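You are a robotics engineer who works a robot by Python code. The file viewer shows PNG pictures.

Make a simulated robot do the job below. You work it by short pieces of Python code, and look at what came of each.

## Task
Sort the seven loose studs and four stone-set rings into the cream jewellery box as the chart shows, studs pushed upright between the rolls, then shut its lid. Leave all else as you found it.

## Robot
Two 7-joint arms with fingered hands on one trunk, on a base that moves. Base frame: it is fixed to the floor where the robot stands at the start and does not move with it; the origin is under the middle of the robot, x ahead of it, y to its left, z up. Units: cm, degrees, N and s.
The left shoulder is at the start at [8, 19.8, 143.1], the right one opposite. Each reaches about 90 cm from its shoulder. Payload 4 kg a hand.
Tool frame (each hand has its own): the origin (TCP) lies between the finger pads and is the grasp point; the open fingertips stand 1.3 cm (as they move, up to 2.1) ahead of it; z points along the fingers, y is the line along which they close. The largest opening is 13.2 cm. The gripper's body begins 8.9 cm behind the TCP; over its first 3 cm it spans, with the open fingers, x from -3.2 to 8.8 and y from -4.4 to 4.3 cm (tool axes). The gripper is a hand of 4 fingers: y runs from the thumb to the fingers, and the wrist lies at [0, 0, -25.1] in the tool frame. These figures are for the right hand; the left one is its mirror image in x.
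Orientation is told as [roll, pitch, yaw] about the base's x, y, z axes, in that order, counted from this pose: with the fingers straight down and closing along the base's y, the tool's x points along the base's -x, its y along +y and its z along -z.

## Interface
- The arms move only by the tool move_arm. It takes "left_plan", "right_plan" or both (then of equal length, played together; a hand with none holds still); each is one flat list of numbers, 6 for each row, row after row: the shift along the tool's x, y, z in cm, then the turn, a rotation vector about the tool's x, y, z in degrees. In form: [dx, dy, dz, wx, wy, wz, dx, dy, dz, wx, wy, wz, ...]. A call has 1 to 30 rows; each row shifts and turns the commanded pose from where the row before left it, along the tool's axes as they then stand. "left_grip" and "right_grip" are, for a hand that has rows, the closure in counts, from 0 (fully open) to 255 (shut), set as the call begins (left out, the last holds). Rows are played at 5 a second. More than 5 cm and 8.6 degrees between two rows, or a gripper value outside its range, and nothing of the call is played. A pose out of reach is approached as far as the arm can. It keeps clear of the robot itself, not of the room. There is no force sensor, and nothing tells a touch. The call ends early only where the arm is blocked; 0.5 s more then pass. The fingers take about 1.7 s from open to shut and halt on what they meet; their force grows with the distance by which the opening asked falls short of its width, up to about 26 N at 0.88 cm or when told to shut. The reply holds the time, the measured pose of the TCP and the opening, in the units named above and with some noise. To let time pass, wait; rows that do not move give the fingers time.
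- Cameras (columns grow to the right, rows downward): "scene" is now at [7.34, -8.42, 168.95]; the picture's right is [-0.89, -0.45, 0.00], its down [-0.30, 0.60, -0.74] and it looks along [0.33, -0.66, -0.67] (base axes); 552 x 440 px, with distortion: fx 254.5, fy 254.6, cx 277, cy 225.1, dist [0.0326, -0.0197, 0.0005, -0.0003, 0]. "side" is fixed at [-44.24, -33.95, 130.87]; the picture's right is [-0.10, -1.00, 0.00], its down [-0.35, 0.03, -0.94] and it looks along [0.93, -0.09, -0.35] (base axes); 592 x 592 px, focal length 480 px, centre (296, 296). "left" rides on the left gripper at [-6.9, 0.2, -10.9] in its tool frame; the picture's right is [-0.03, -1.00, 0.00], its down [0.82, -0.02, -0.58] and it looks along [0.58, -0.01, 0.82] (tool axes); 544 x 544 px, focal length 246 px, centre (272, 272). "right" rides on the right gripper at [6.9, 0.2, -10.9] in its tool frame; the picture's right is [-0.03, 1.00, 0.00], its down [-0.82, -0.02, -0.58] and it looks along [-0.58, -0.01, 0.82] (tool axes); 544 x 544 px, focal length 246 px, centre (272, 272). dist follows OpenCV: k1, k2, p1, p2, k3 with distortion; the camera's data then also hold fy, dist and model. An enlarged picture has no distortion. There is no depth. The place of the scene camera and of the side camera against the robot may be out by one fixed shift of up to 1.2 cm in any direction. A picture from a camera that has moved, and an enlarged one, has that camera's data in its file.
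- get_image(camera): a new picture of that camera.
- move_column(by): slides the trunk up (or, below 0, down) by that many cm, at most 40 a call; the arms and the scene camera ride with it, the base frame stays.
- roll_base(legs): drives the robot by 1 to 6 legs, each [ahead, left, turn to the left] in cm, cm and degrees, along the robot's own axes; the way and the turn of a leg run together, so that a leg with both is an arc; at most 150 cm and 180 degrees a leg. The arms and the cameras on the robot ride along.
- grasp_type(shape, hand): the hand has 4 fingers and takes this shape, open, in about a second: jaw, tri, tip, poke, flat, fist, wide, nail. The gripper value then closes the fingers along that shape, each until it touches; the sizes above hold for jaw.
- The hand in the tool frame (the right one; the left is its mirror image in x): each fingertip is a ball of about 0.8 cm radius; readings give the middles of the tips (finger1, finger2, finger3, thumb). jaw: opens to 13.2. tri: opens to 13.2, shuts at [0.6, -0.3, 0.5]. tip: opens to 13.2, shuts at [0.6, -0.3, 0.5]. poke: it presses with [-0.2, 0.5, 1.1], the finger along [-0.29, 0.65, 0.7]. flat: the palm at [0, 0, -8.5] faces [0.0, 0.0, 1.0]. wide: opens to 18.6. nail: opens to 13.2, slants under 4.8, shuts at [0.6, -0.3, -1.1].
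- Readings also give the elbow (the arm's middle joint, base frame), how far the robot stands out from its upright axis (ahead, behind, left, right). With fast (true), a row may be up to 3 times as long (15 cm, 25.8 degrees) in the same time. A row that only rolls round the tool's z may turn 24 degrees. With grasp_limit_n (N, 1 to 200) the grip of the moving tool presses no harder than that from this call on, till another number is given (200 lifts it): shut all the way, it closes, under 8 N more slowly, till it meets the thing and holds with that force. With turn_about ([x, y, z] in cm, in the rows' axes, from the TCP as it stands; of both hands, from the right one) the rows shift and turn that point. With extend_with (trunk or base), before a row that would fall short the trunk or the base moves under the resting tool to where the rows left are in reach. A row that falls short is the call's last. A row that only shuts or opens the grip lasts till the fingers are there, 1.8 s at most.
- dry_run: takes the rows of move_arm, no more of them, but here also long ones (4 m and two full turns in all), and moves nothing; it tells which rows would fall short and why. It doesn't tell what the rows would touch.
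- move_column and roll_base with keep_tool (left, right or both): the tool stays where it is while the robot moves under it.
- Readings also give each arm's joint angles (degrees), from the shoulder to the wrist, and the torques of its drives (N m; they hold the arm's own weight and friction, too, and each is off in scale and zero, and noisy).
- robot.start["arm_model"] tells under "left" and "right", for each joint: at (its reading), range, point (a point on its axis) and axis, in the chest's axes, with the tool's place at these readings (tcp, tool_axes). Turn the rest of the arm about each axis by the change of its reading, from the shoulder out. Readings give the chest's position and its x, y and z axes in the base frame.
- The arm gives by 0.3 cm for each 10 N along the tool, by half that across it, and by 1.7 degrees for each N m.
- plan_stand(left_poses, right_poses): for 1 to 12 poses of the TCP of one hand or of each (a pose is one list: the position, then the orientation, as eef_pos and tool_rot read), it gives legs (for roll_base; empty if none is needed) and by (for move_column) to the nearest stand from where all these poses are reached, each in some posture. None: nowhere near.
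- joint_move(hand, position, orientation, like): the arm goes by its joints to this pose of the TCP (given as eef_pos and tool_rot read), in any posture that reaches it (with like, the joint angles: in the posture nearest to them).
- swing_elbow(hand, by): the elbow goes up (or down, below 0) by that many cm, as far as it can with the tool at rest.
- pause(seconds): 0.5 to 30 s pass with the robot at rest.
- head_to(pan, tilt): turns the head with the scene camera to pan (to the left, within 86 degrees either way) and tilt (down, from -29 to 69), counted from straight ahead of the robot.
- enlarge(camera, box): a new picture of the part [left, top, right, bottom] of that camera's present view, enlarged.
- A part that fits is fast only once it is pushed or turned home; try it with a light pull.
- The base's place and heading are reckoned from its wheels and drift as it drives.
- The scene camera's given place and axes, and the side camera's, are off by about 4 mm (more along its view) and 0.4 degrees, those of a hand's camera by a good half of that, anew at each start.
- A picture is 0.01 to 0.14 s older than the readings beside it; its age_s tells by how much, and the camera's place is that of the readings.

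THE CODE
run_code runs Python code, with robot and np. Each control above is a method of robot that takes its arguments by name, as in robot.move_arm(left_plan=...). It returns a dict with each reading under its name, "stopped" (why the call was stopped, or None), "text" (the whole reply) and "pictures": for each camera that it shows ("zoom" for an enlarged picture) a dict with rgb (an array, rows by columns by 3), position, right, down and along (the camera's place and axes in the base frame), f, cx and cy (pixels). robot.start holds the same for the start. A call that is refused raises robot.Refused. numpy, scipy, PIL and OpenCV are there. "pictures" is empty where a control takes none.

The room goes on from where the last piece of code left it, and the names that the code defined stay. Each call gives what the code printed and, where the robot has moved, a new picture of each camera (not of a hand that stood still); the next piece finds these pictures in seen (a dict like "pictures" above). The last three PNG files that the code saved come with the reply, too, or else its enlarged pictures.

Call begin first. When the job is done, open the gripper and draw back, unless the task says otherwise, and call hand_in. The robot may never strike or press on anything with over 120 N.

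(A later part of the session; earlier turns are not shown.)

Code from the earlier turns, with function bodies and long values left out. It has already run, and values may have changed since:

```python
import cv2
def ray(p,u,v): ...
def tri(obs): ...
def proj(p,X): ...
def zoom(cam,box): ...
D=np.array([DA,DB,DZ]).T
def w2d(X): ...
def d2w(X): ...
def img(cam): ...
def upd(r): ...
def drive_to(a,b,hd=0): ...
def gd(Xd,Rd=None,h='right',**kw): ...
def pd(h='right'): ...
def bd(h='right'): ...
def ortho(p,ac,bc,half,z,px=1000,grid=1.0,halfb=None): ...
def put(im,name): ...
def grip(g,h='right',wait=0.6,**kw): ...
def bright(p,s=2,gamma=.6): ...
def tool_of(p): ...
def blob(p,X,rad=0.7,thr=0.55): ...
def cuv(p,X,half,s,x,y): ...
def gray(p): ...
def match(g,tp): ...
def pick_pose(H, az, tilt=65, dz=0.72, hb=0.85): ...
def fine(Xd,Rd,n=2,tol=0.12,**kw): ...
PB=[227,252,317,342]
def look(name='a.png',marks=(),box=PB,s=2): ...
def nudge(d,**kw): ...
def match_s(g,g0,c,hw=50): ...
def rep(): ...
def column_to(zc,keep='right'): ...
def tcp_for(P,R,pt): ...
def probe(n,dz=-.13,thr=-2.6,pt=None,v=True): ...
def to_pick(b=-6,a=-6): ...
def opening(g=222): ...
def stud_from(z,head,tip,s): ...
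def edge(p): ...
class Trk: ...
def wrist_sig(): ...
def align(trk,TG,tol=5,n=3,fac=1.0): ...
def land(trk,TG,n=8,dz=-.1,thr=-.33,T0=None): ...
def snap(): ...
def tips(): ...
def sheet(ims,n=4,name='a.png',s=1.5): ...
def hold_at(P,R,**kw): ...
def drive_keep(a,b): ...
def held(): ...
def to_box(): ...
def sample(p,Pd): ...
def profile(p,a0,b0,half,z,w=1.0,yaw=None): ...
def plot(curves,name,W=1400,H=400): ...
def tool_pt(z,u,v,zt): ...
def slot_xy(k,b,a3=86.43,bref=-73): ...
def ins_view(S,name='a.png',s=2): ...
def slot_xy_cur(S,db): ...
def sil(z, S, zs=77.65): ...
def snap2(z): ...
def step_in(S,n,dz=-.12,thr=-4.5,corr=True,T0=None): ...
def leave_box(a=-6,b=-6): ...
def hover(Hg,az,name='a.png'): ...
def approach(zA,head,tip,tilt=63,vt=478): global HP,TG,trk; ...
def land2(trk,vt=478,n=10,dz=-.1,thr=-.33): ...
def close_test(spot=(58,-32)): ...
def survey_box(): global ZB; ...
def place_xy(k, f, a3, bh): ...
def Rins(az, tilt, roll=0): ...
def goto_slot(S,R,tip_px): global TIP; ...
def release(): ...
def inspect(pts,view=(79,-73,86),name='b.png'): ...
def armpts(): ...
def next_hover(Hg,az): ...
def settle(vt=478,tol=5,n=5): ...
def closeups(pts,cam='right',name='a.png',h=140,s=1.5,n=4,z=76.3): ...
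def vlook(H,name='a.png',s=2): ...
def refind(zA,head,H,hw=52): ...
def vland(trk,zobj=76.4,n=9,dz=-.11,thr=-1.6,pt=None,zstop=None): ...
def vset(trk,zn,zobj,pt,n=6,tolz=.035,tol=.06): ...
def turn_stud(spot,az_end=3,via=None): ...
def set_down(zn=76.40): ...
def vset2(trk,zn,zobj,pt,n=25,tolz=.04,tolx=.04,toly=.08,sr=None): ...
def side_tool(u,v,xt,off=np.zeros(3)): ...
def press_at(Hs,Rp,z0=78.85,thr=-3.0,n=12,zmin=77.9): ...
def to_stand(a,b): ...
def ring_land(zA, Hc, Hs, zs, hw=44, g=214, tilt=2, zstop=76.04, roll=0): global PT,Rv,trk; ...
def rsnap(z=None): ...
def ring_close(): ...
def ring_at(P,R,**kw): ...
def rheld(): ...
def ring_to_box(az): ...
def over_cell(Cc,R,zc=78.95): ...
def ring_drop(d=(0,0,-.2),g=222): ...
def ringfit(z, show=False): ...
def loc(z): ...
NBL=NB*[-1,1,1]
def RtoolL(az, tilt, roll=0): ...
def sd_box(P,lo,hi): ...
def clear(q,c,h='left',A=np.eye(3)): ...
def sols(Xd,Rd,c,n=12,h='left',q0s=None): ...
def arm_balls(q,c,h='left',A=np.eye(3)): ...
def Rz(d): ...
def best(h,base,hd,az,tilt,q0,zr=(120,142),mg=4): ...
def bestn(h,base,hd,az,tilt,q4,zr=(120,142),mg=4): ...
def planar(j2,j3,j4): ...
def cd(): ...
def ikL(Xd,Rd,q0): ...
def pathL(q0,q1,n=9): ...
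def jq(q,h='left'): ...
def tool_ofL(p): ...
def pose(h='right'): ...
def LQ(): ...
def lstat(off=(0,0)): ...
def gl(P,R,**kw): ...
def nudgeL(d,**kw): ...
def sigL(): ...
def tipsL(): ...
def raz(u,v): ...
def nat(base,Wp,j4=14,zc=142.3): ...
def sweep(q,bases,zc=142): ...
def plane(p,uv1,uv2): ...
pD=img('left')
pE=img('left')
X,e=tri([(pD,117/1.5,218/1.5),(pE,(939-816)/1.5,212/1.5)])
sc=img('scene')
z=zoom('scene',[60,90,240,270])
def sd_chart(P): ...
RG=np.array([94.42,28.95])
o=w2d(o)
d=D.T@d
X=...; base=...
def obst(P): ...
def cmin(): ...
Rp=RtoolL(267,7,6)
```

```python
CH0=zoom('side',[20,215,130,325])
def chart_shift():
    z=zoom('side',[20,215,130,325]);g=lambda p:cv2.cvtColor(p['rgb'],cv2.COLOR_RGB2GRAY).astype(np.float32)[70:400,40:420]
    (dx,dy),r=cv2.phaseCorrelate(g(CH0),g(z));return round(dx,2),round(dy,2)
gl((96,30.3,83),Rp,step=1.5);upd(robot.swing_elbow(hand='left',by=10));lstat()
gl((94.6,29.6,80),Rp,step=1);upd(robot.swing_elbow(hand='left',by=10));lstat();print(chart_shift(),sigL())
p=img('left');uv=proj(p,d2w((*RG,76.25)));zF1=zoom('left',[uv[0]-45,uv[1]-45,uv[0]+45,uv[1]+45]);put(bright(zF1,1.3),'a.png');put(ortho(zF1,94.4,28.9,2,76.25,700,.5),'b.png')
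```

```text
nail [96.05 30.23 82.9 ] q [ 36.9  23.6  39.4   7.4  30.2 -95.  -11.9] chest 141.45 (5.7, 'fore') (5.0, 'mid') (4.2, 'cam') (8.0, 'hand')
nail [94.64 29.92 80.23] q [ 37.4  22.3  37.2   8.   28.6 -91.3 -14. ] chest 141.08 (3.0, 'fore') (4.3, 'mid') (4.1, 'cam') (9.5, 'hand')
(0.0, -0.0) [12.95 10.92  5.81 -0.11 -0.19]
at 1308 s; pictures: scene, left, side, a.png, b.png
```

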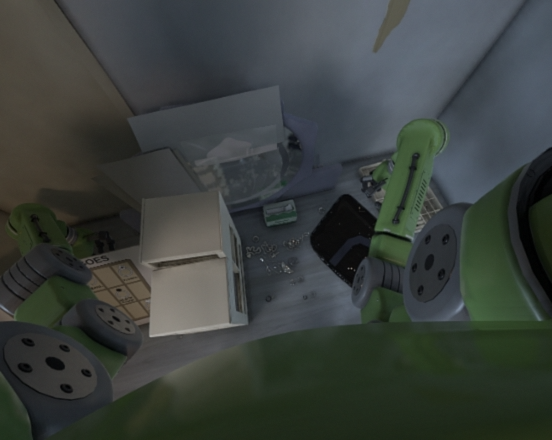

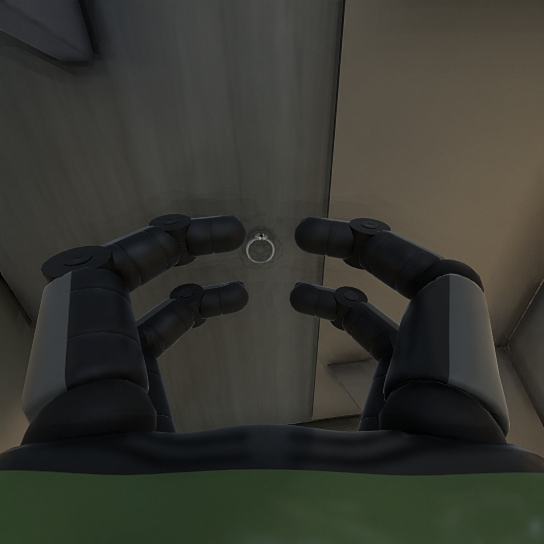

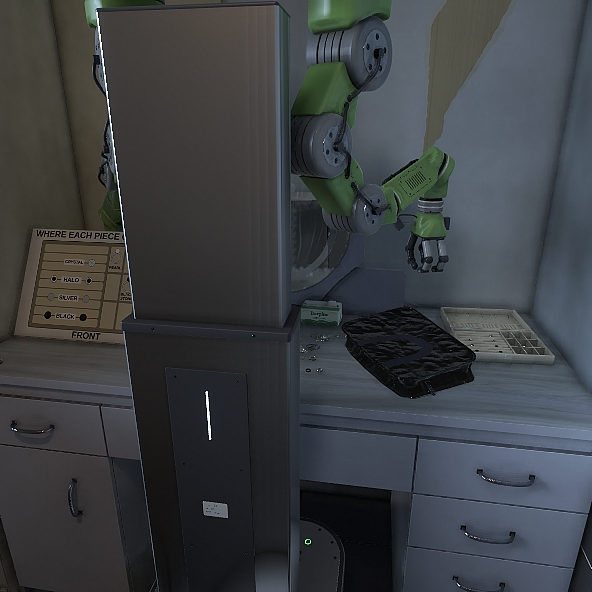

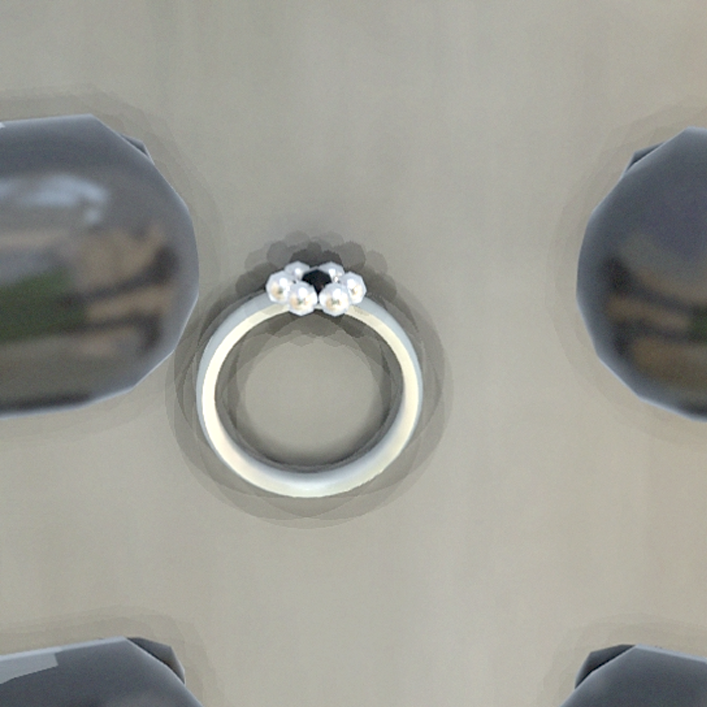

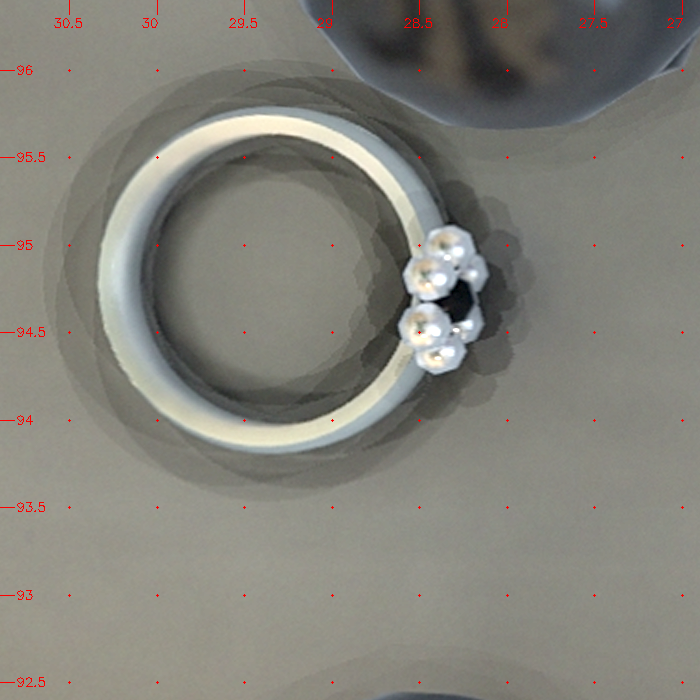

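```python
RG=np.array([94.8,29.3]);Rp=RtoolL(264,7,6)
r=upd(robot.move_column(by=1.8,keep_tool='left'));lstat()
gl((RG[0]+.3,RG[1]+.3,78.6),Rp,step=.8);upd(robot.swing_elbow(hand='left',by=10));lstat();print(sigL())
gl((*RG,77.6),Rp,step=.5);lstat();print(sigL(),chart_shift())
z=zoom('left',PB);put(bright(z,1.3),'a.png')
```

```text
nail [94.62 29.93 80.19] q [ 37.4  26.2  32.6   5.4  26.9 -87.  -15.8] chest 142.3 (3.7, 'fore') (5.4, 'mid') (4.0, 'cam') (9.3, 'hand')
nail [95.18 29.66 78.7 ] q [ 36.6  31.8  24.1   5.8  25.5 -84.4 -19. ] chest 141.88 (3.1, 'fore') (5.2, 'mid') (3.6, 'cam') (8.6, 'hand')
[13.6  11.72  5.69 -0.18 -0.09]
nail [94.72 29.14 77.62] q [ 36.6  29.   23.8  10.7  26.4 -86.5 -18.1] chest 141.47 (1.8, 'fore') (4.0, 'mid') (3.8, 'cam') (9.0, 'hand')
[13.6  10.71  5.34 -0.28 -0.06] (-0.0, -0.01)
at 1311 s; pictures: scene, right, left, side, a.png
```

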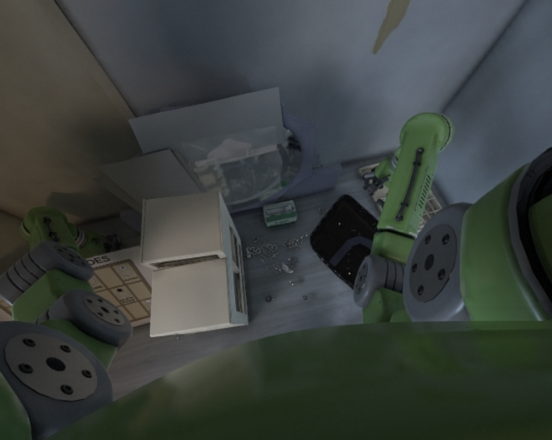

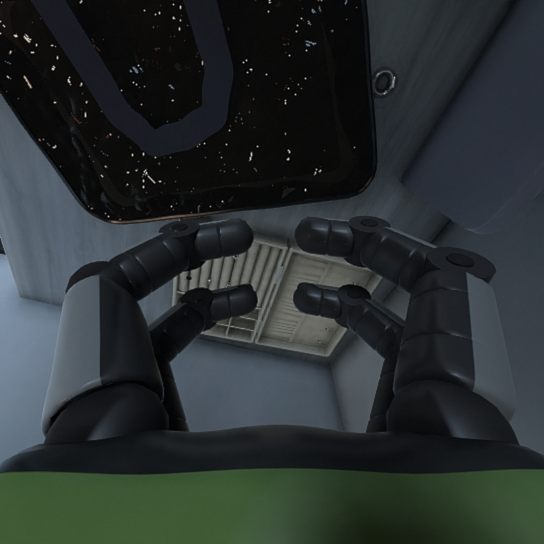

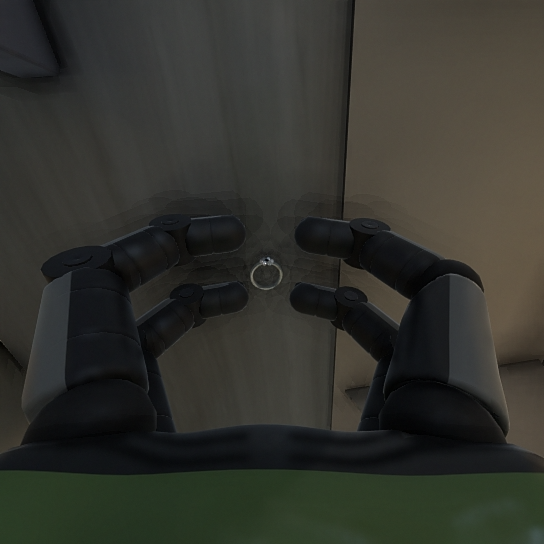

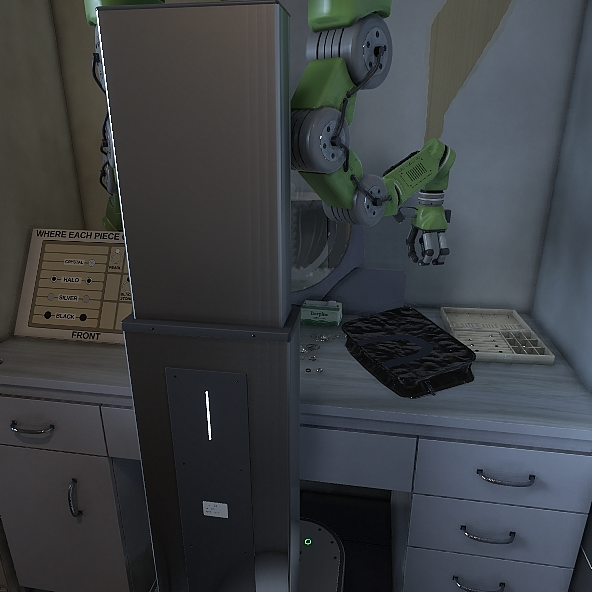

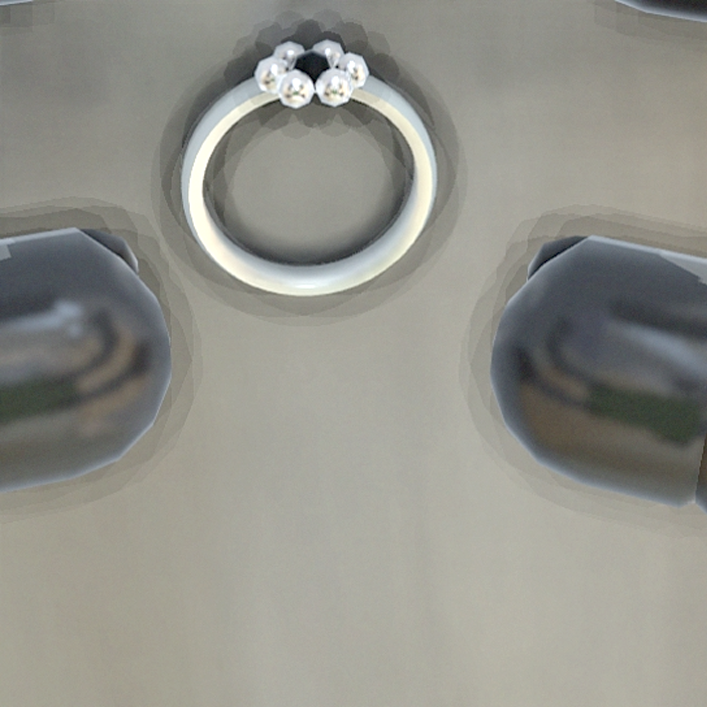

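```python
def ring_c(z,c0,zr=76.25,rad=.9,half=1.8,px=360):
    im=ortho(z,c0[0],c0[1],half,zr,px,0).astype(np.float32).mean(2);s=px/(2*half)
    g=cv2.GaussianBlur(im,(0,0),3)-cv2.GaussianBlur(im,(0,0),14)
    n=int(1.15*s);yy,xx=np.mgrid[-n:n+1,-n:n+1]/s;k=np.exp(-((np.hypot(xx,yy)-rad)/.07)**2).astype(np.float32);k-=k.mean()
    m=cv2.matchTemplate(g,k,cv2.TM_CCORR);_,v,_,pk=cv2.minMaxLoc(m)
    return np.array([c0[0]+half-(pk[1]+n+.5)/s,c0[1]+half-(pk[0]+n+.5)/s])
def target_pt(z,uv=(252,236),zt=-.36):
    X,R=tool_ofL(z);o,d=ray(z,*uv);o=R.T@(o-X);d=R.T@d;return o+d*(zt-o[2])/d[2]
PTL=target_pt(z);print(PTL.round(2),NBL)
def errL(zr=76.25):
    global RG
    z=zoom('left',PB);X,R=tool_ofL(z);RG=ring_c(z,RG,zr);B=w2d(X+R@PTL);e=RG-B[:2];N=w2d(X+R@NBL);c,A=cd()
    print('ring',RG.round(2),'e',e.round(2),'nail z',N[2].round(2),'J',LQ()[1:4],'clr',clear(LQ(),c,'left',A)['chart'][0],sigL()[:3]);return e,N[2],z
grip(210,h='left');upd(robot.move_column(by=1.3,keep_tool='left'));lstat()
for zt in(77.1,76.8,76.55):
    e,zn,z=errL();nudgeL((*np.clip(e*.8,-.3,.3),np.clip(zt-zn,-.5,.2)))
e,zn,z=errL();put(bright(z,1.3),'a.png');print(chart_shift())
```

```text
[ 1.83  0.15 -0.36] [ 1.75  0.16 -0.19]
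nail [94.73 29.16 77.62] q [ 36.5  32.5  19.9   8.2  25.  -82.8 -19.5] chest 142.22 (2.2, 'fore') (5.0, 'mid') (3.8, 'cam') (9.1, 'hand')
ring [94.74 29.22] e [ 0.   -0.03] nail z 77.62 J [32.5 19.9  8.2] clr 2.2 [13.56 10.2   5.03]
ring [94.67 29.16] e [0.08 0.01] nail z 77.05 J [30.8 20.3 10.3] clr 1.6 [13.77 11.09  5.77]
ring [94.74 29.11] e [-0.08  0.02] nail z 76.75 J [32.8 17.3 10.3] clr 1.5 [13.96 11.16  5.79]
ring [94.61 29.04] e [-0.04  0.03] nail z 76.48 J [32.8 17.  10.9] clr 1.2 [14.14 10.83  5.05]
(0.0, -0.0)
at 1315 s; pictures: scene, right, left, side, a.png
```

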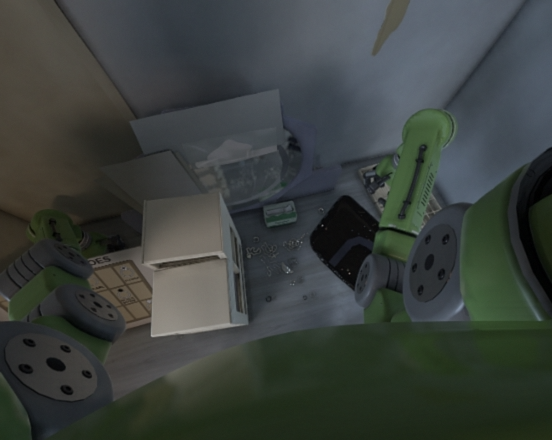

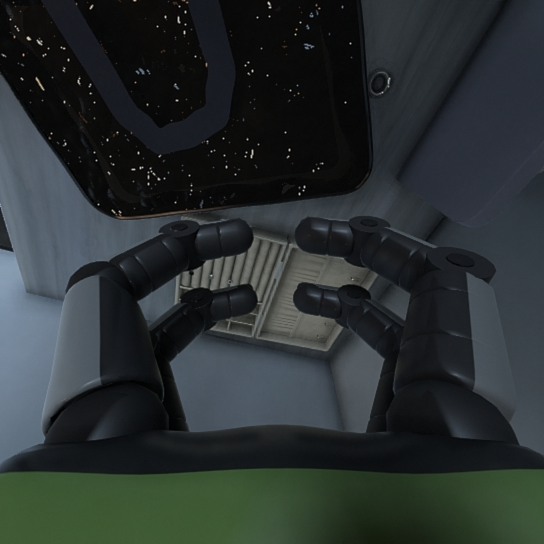

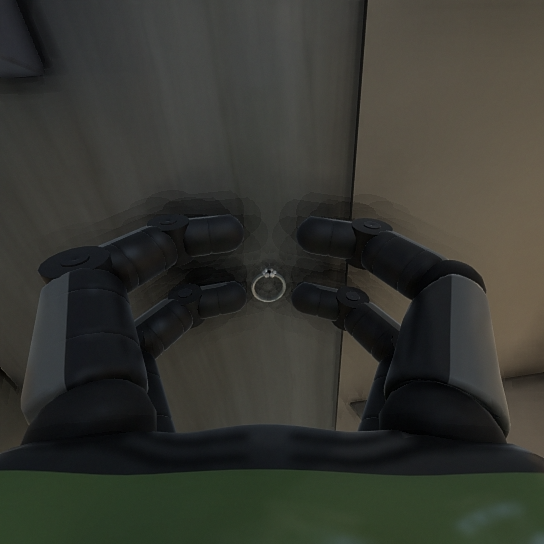

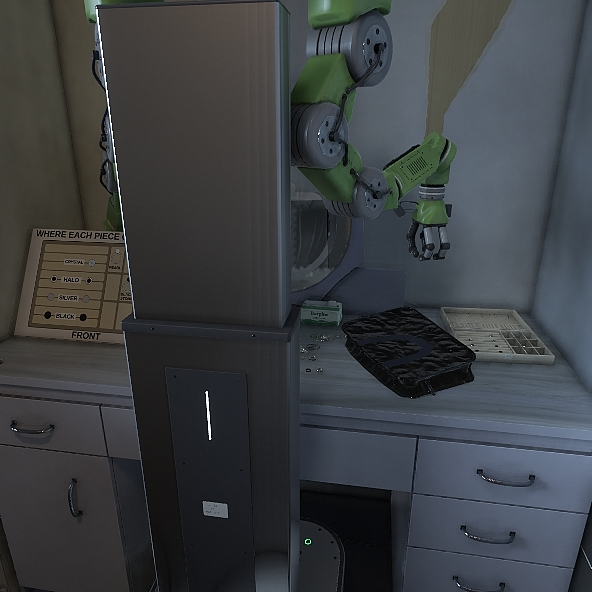

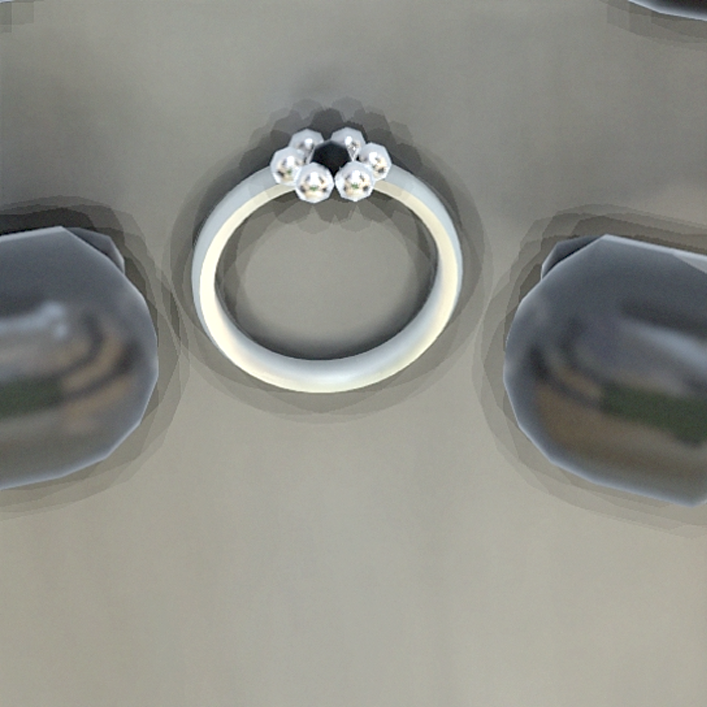

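```python
upd(robot.swing_elbow(hand='left',by=10));lstat()
e,zn,z=errL();nudgeL((*np.clip(e*.8,-.15,.15),np.clip(76.28-zn,-.25,.1)));grip(219,h='left');print(tipsL())
Ts=[sigL()]
for i in range(6):
    e,zn,z=errL();d=sigL()-np.median(Ts,axis=0);Ts.append(sigL());print('   ',d.round(2),d[:3].sum().round(1))
    if d[:3].sum()<-2.2 or zn<76.06: break
    nudgeL((*np.clip(e*.7,-.1,.1),-.08))
put(bright(z,1.3),'a.png');print(chart_shift())
```

```text
nail [94.67 28.92 76.47] q [ 36.4  37.   14.9   5.   23.3 -77.9 -21.3] chest 142.11 (2.0, 'fore') (5.6, 'mid') (3.7, 'cam') (9.1, 'hand')
ring [94.62 29.06] e [-0.07  0.03] nail z 76.47 J [37.  14.9  5. ] clr 2.0 [14.22 10.8   5.43]
[[-1.83, 1.73, -1.04], [1.85, 1.79, -0.99], [1.85, -1.72, -1.04], [-1.86, -1.78, -1.12]]
ring [94.78 29.08] e [ 0.02 -0.02] nail z 76.38 J [36.4 14.7  6.5] clr 1.9 [13.8  10.74  5.41]
    [0. 0. 0. 0. 0.] 0.0
ring [94.85 29.29] e [0.03 0.  ] nail z 76.32 J [36.5 13.1  8.6] clr 1.4 [14.04 10.27  5.89]
    [ 0.24 -0.47  0.48  0.01  0.08] 0.2
ring [94.85 29.27] e [ 0.02 -0.  ] nail z 76.31 J [35.5 13.6 10.1] clr 1.4 [14.24 10.42  5.4 ]
    [ 0.44 -0.32 -0.01 -0.03  0.15] 0.1
ring [94.84 28.93] e [-0.04 -0.18] nail z 75.98 J [35.3 13.2 11.2] clr 1.1 [14.46 10.29  5.65]
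    [ 0.54 -0.29  0.24  0.05  0.04] 0.5
(0.0, 0.0)
at 1320 s; pictures: scene, left, side, a.png
```

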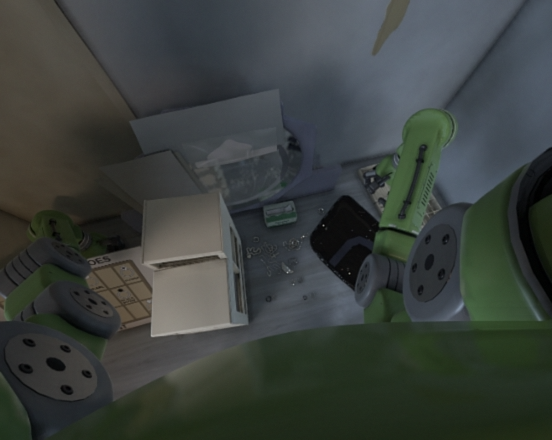

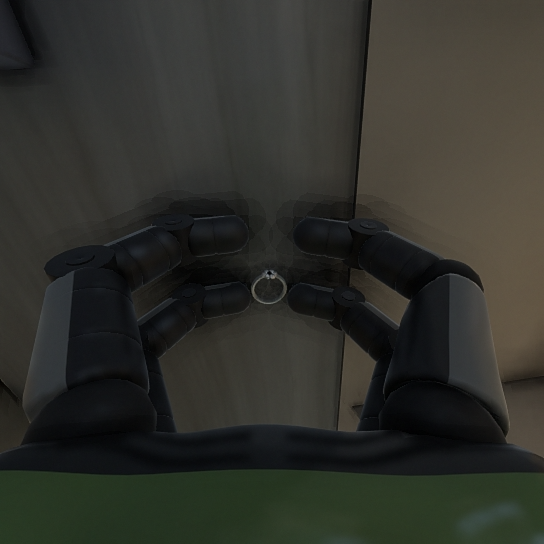

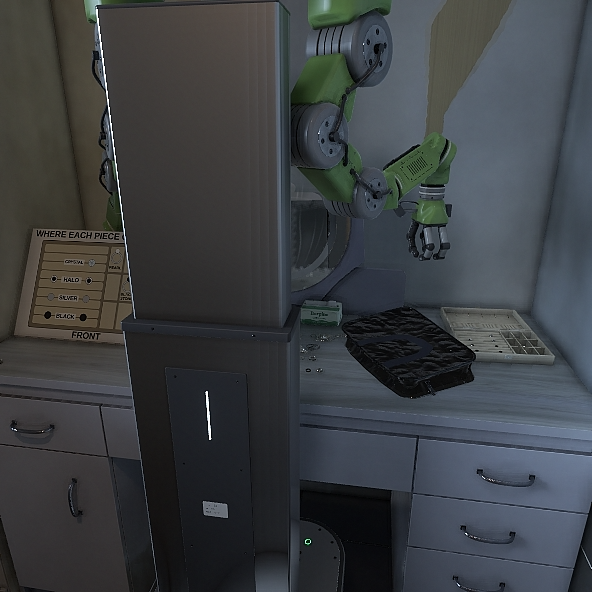

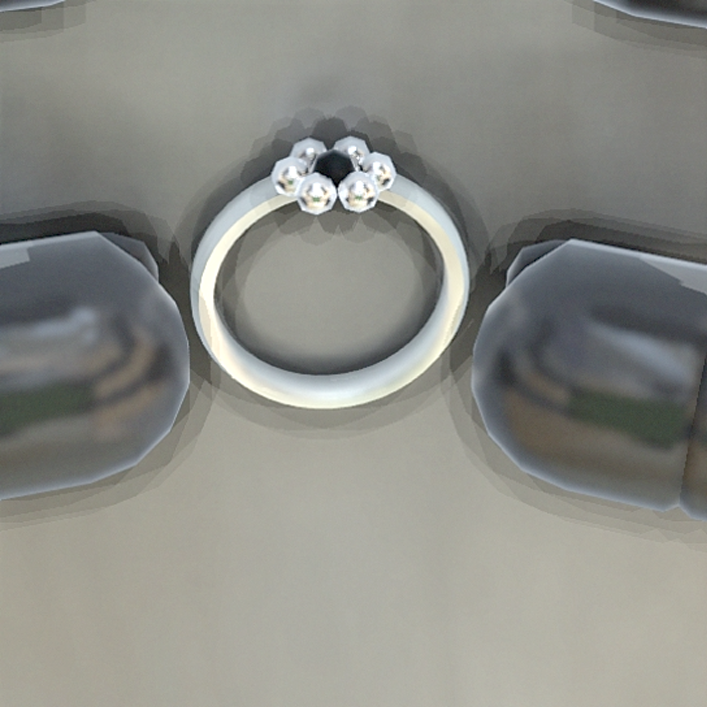

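```python
def ring_px(z):
    # ellipse of the band's outer edge, in PB pixels
    g=cv2.GaussianBlur(cv2.cvtColor(z['rgb'],cv2.COLOR_RGB2GRAY).astype(np.float32),(0,0),1)
    m=cv2.matchTemplate(g,TPF,cv2.TM_CCOEFF_NORMED);_,v,_,p=cv2.minMaxLoc(m);return (p[0]+95-0,p[1]+128),round(v,2)
TPF=cv2.GaussianBlur(cv2.cvtColor(z['rgb'],cv2.COLOR_RGB2GRAY).astype(np.float32),(0,0),1)[95:320,159:349].copy();print(ring_px(z))
for i in range(4):
    (u,v),_=ring_px(z);X,R=pd('left');dt=np.array([(v-234)/95,-(u-252)/109,0]);dd=R@dt
    nudgeL((*np.clip(dd[:2]*.7,-.1,.1),-.06));e,zn,z=errL();d=sigL()-np.median(Ts,axis=0);Ts.append(sigL());print('   ',ring_px(z),d.round(2),d[:3].sum().round(1))
    if d[:3].sum()<-1.8: break
put(bright(z,1.3),'a.png');print(chart_shift())
```

```text
((254, 223), 1.0)
ring [94.67 29.15] e [-0.01 -0.  ] nail z 76.02 J [33.9 14.2 12.6] clr 0.9 [14.21 10.51  5.58]
    ((252, 237), 0.99) [ 0.17  0.09  0.17  0.   -0.04] 0.4
ring [94.81 29.15] e [ 0.04 -0.02] nail z 75.99 J [33.8 14.2 12.6] clr 0.8 [12.29 10.01  5.33]
    ((246, 238), 0.98) [-1.84 -0.46 -0.17 -0.06 -0.13] -2.5
(0.01, 0.0)
at 1321 s; pictures: scene, side, a.png
```

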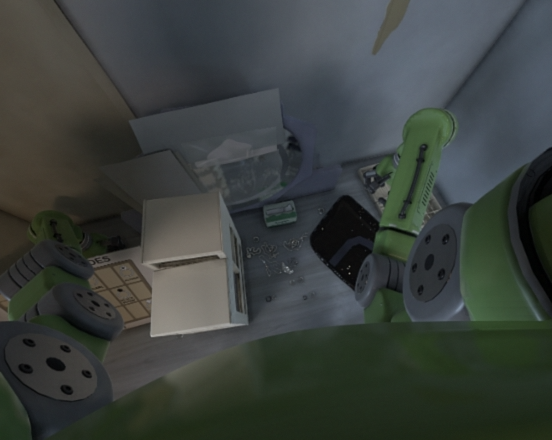

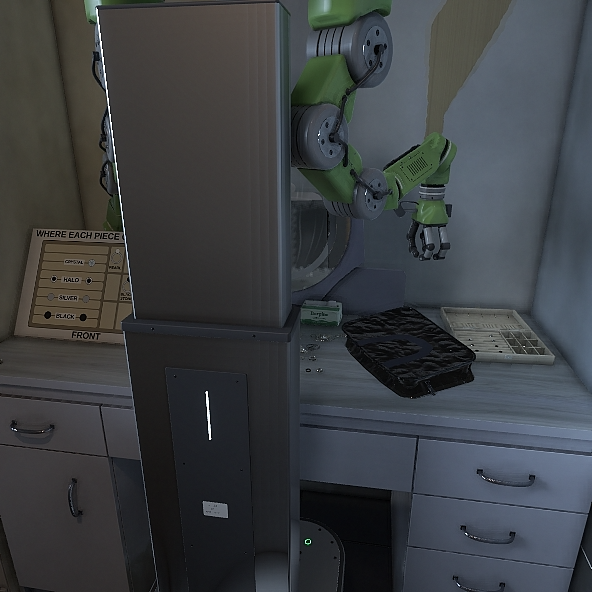

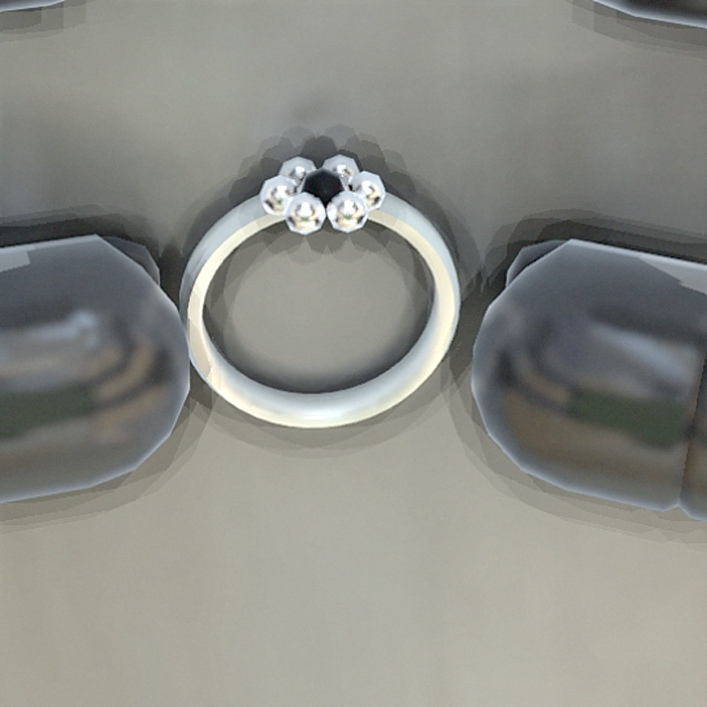

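```python
def lsnap(): return bright(zoom('left',PB),1)[80:400,60:450]
ims=[lsnap()]
grip(226,h='left',grasp_limit_n=5,wait=.8);ims.append(lsnap());print(tipsL())
grip(232,h='left',grasp_limit_n=5,wait=.8);ims.append(lsnap());print(tipsL(),sigL())
sheet(ims,3,s=1.4)
```

```text
[[-1.73, 1.54, -1.15], [1.76, 1.47, -1.05], [1.85, -1.6, -0.97], [-1.85, -1.49, -1.13]]
[[-1.79, 1.33, -1.07], [1.77, 1.44, -1.01], [1.76, -1.51, -1.03], [-1.71, -1.46, -1.13]] [12.47  9.15  4.89 -0.32 -0.04]
at 1324 s; pictures: scene, left, side, a.png
```

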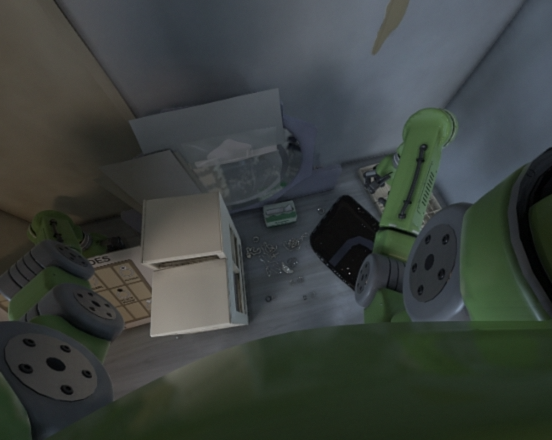

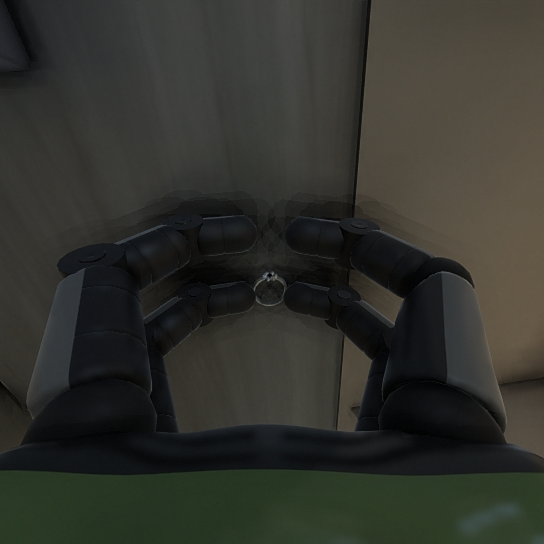

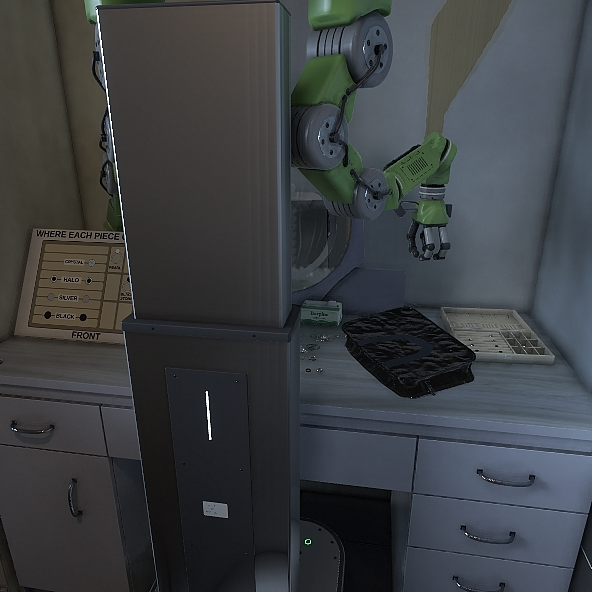

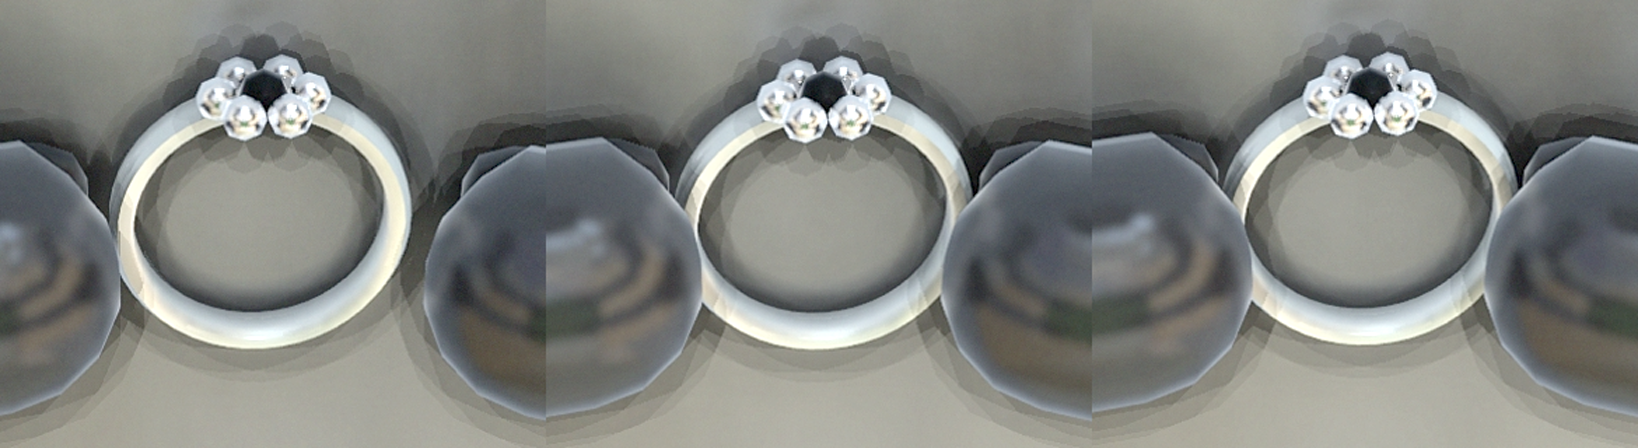

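```python
def lheld():
    t=tipsL();return t[1][1]-t[2][1]>2.3
ims=[]
grip(255,h='left',grasp_limit_n=5,wait=1.0);ims.append(lsnap());print(tipsL())
nudgeL((.1,0,.35));ims.append(lsnap());X,R=pd('left');gd(X+[.4,.2,.8],R,h='left',step=.4);ims.append(lsnap());print(tipsL(),lheld(),chart_shift());lstat();sheet(ims,3,s=1.4)
```

```text
[[-1.8, 0.54, -1.05], [1.81, 1.45, -1.09], [1.77, -1.54, -0.96], [-1.88, -0.8, -1.22]]
[[-1.8, 0.54, -1.05], [1.84, 1.47, -1.04], [1.81, -1.45, -0.95], [-1.88, -0.8, -1.22]] True (0.0, -0.0)
nail [95.18 29.38 77.1 ] q [ 36.4  32.3  17.7  13.   26.1 -85.4 -18.4] chest 141.26 (1.4, 'fore') (3.9, 'mid') (3.5, 'cam') (8.8, 'hand')
at 1328 s; pictures: scene, left, side, a.png
```

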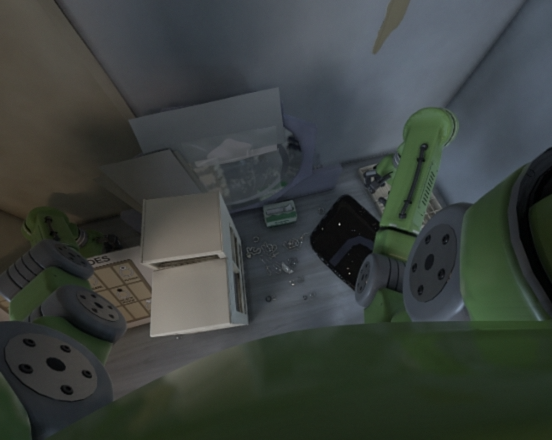

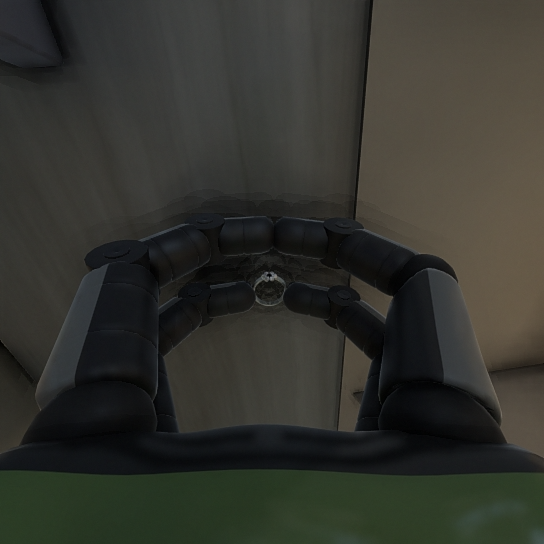

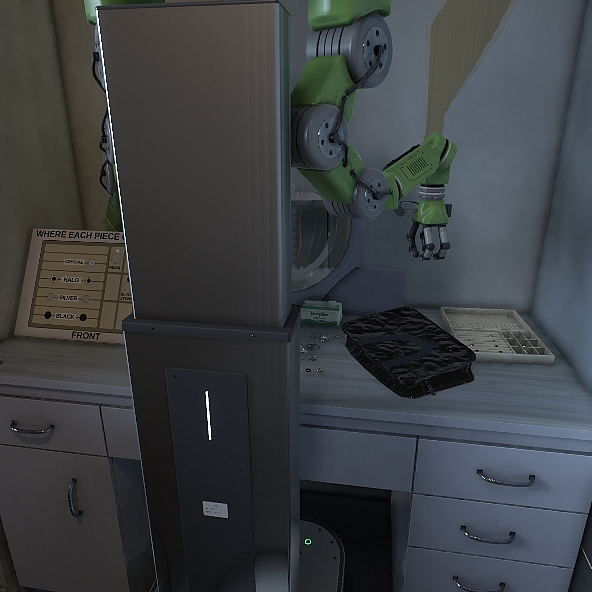

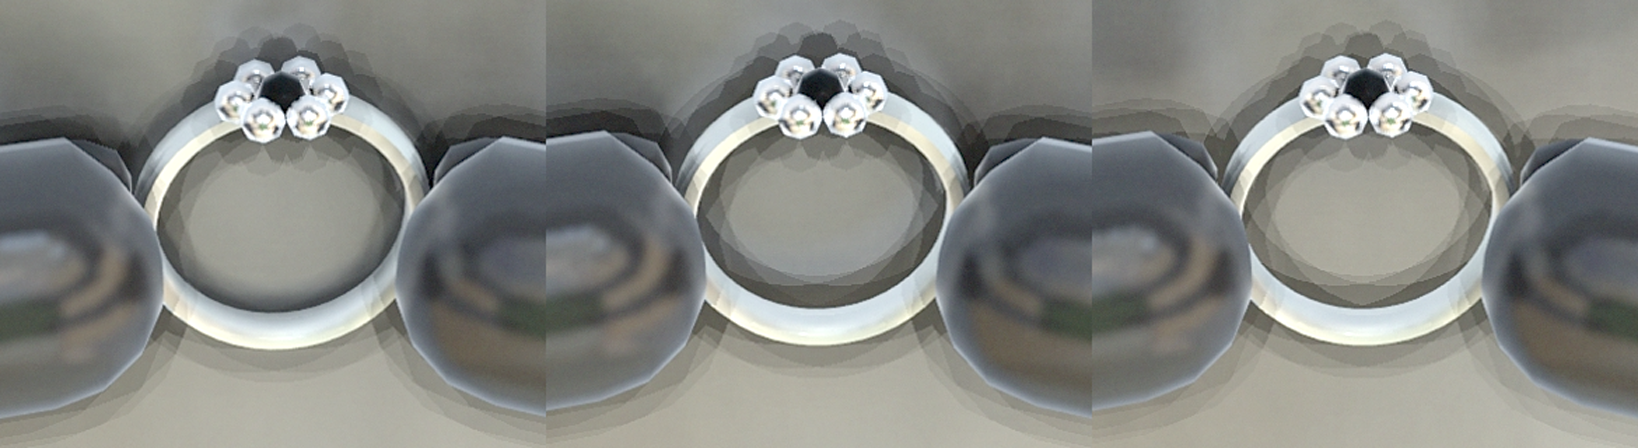

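```python
ims=[]
for P,R in(((96.2,30,79.5),Rp),((97.3,31,83),Rp),((97.6,31.5,88),Rp),((98.3,32,95),RtoolL(264,3,3)),((98.3,32,102),RtoolL(264,0,0)),((98,32,107.5),RtoolL(264,0,-3))):
    gl(P,R,step=1.2,ang=3);lstat()
    if cmin()<1.2 or not lheld(): print('STOP');break
ims.append(lsnap());print(chart_shift());sheet(ims,1,s=1.2)
c,A=cd();sweep(LQ(),[(44,-18.5),(40,-18),(36,-17),(30,-16),(24,-15),(15,-14.5)],c[2])
```

```text
nail [96.36 29.83 79.45] q [ 36.2  29.9  22.8  15.2  28.6 -91.8 -15.5] chest 141.07 (3.1, 'fore') (3.9, 'mid') (3.0, 'cam') (7.6, 'hand')
nail [97.21 31.02 82.89] q [ 36.5  29.1  27.6  16.7  31.4 -99.4 -12.3] chest 140.97 (5.5, 'fore') (4.3, 'mid') (4.1, 'cam') (6.6, 'hand')
nail [97.56 31.52 88.29] q [  36.9   24.2   40.2   15.1   35.7 -107.6   -9. ] chest 141.52 (8.2, 'hand') (5.4, 'mid') (7.6, 'kn') (6.3, 'hand')
nail [98.17 31.89 94.97] q [  36.3   13.7   58.    17.7   38.1 -114.7   -4.5] chest 142.15 (5.7, 'kn') (6.2, 'mid') (10.2, 'cam') (6.1, 'kn')
nail [ 98.35  32.16 101.95] q [  36.4    7.5   72.2   17.9   41.8 -121.1   -0.6] chest 142.85 (6.3, 'kn') (8.3, 'mid') (10.0, 'cam') (6.1, 'kn')
nail [ 98.    31.96 107.58] q [  37.4    4.1   82.9   17.1   47.4 -127.5    2.6] chest 142.85 (9.5, 'kn') (9.4, 'up') (9.9, 'cam') (6.7, 'kn')
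(0.0, -0.0)
(44, -18.5) {'chart': (7.7, 'kn'), 'org': (11.1, 'mid'), 'wallL': (14.5, 'hand'), 'wallB': (12.6, 'kn'), 'board': (12.2, 'cam')}
(40, -18) {'chart': (8.2, 'kn'), 'org': (12.5, 'mid'), 'wallL': (14.0, 'hand'), 'wallB': (16.6, 'kn'), 'board': (14.9, 'cam')}
(36, -17) {'chart': (8.7, 'kn'), 'org': (14.2, 'mid'), 'wallL': (13.0, 'hand'), 'wallB': (20.6, 'kn'), 'board': (18.4, 'cam')}
(30, -16) {'chart': (8.6, 'kn'), 'org': (17.3, 'mid'), 'wallL': (12.0, 'hand'), 'wallB': (26.6, 'kn'), 'board': (23.6, 'cam')}
(24, -15) {'chart': (11.5, 'kn'), 'org': (20.8, 'elb'), 'wallL': (11.0, 'hand'), 'wallB': (32.6, 'kn'), 'board': (28.5, 'kn')}
(15, -14.5) {'chart': (18.6, 'kn'), 'org': (22.5, 'cam'), 'wallL': (10.5, 'hand'), 'wallB': (41.6, 'kn'), 'board': (35.7, 'kn')}
at 1336 s; pictures: scene, left, side, a.png
```

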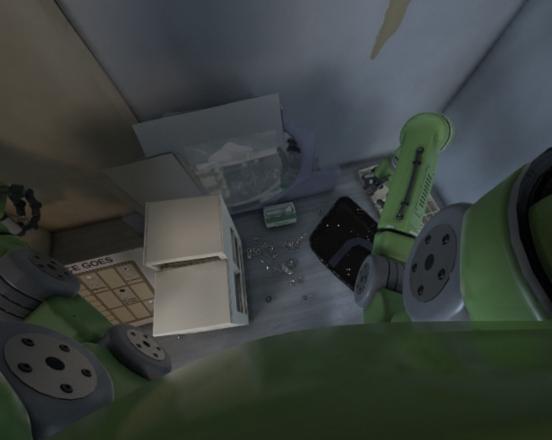

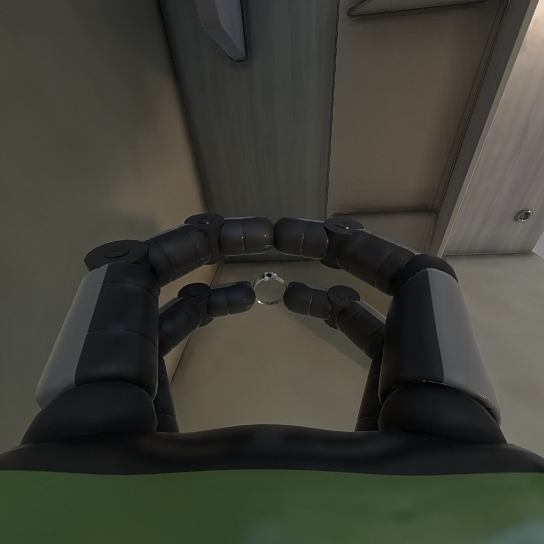

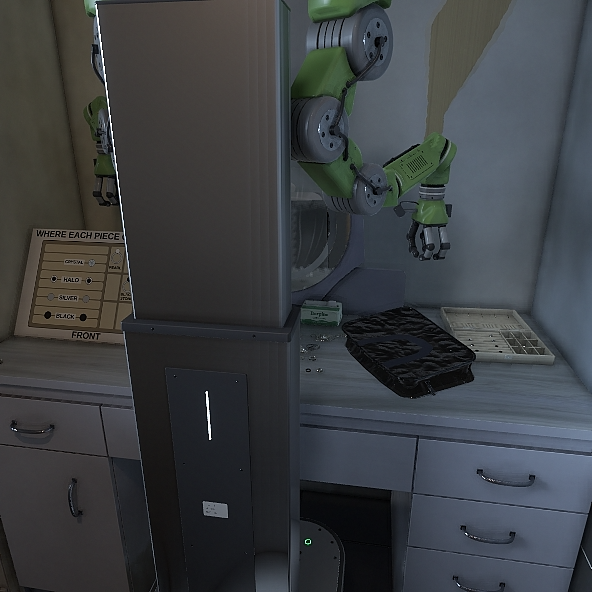

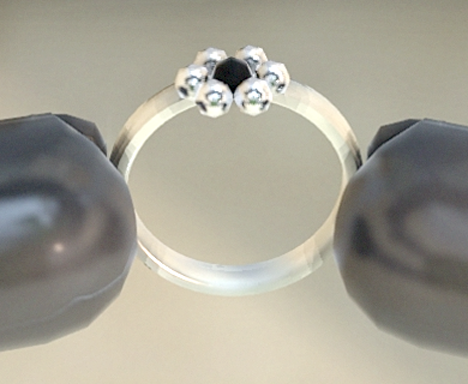

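```python
drive_to(36,-17);lstat();assert lheld()
drive_to(24,-15);drive_to(14,-14.5);lstat();assert lheld()
gl((60,28,100),RtoolL(230,0),step=2,ang=5);gl((58,24,88),RtoolL(200,2),step=2,ang=5);lstat();assert lheld()
column_to(136,keep='left');gl((57,20,80),RtoolL(190,2),step=1.5,ang=5);lstat();bd();print(chart_shift())
c,A=cd();q=LQ()
for b in(10,0,-10,-22):
    R=RtoolL(190,2);q,e=ikL(np.array([56.5,b,79.5])-R@NBL,R,q);print(b,q.round(),round(e,2),clear(q,c,'left',A)['org'])
sheet([lsnap()],1,s=1.2)
```

```text
base [ 35.99 -16.86] 0.2 None
nail [ 84.04  34.16 107.53] q [  37.4    4.5   82.5   17.    47.4 -127.4    2.6] chest 142.73 (8.5, 'kn') (14.2, 'mid') (18.6, 'cam') (20.8, 'kn')
base [ 23.54 -15.15] 0.1 None
base [ 13.92 -14.55] 0.0 None
nail [ 62.04  36.68 107.63] q [  37.5    4.3   82.7   17.    47.4 -127.4    2.6] chest 142.69 (19.7, 'kn') (22.7, 'cam') (37.0, 'kn') (42.9, 'kn')
nail [58.08 23.83 88.05] q [  27.6  -19.5   67.    39.8   34.3 -108.3  -62.9] chest 142.7 (15.7, 'kn') (12.6, 'kn') (37.5, 'kn') (49.3, 'hand')
nail [57.05 20.13 80.08] q [  23.5  -23.4   63.3   47.3   34.5 -108.5  -68.7] chest 136.25 (13.4, 'kn') (9.4, 'kn') (38.2, 'hand') (50.2, 'hand')
t 1349.8 None right desk [ 50.1  -53.08  91.78] x [-0.353  0.936 -0.002] z [ 0.    -0.002 -1.   ] w 1.63 [[1.72, 1.7, -1.11], [-1.83, 1.65, -1.17], [-1.8, -1.65, -1.12], [1.79, -1.68, -1.01]] q [34.1, -35.9, 73.7, 69.2, 51.3, -136.4, -3.3] chest 136.25
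(0.21, 0.22)
10 [   8.  -32.   67.   51.   34. -106.  -54.] 0.0 (3.0, 'kn')
0 [  -9.  -32.   69.   49.   34. -105.  -38.] 0.0 (1.8, 'hand')
-10 [ -25.  -25.   67.   42.   34. -104.  -23.] 0.0 (1.8, 'hand')
-22 [ -39.   -7.   59.   30.   33. -101.  -10.] 0.0 (5.8, 'kn')
at 1350 s; pictures: scene, right, left, side, a.png
```

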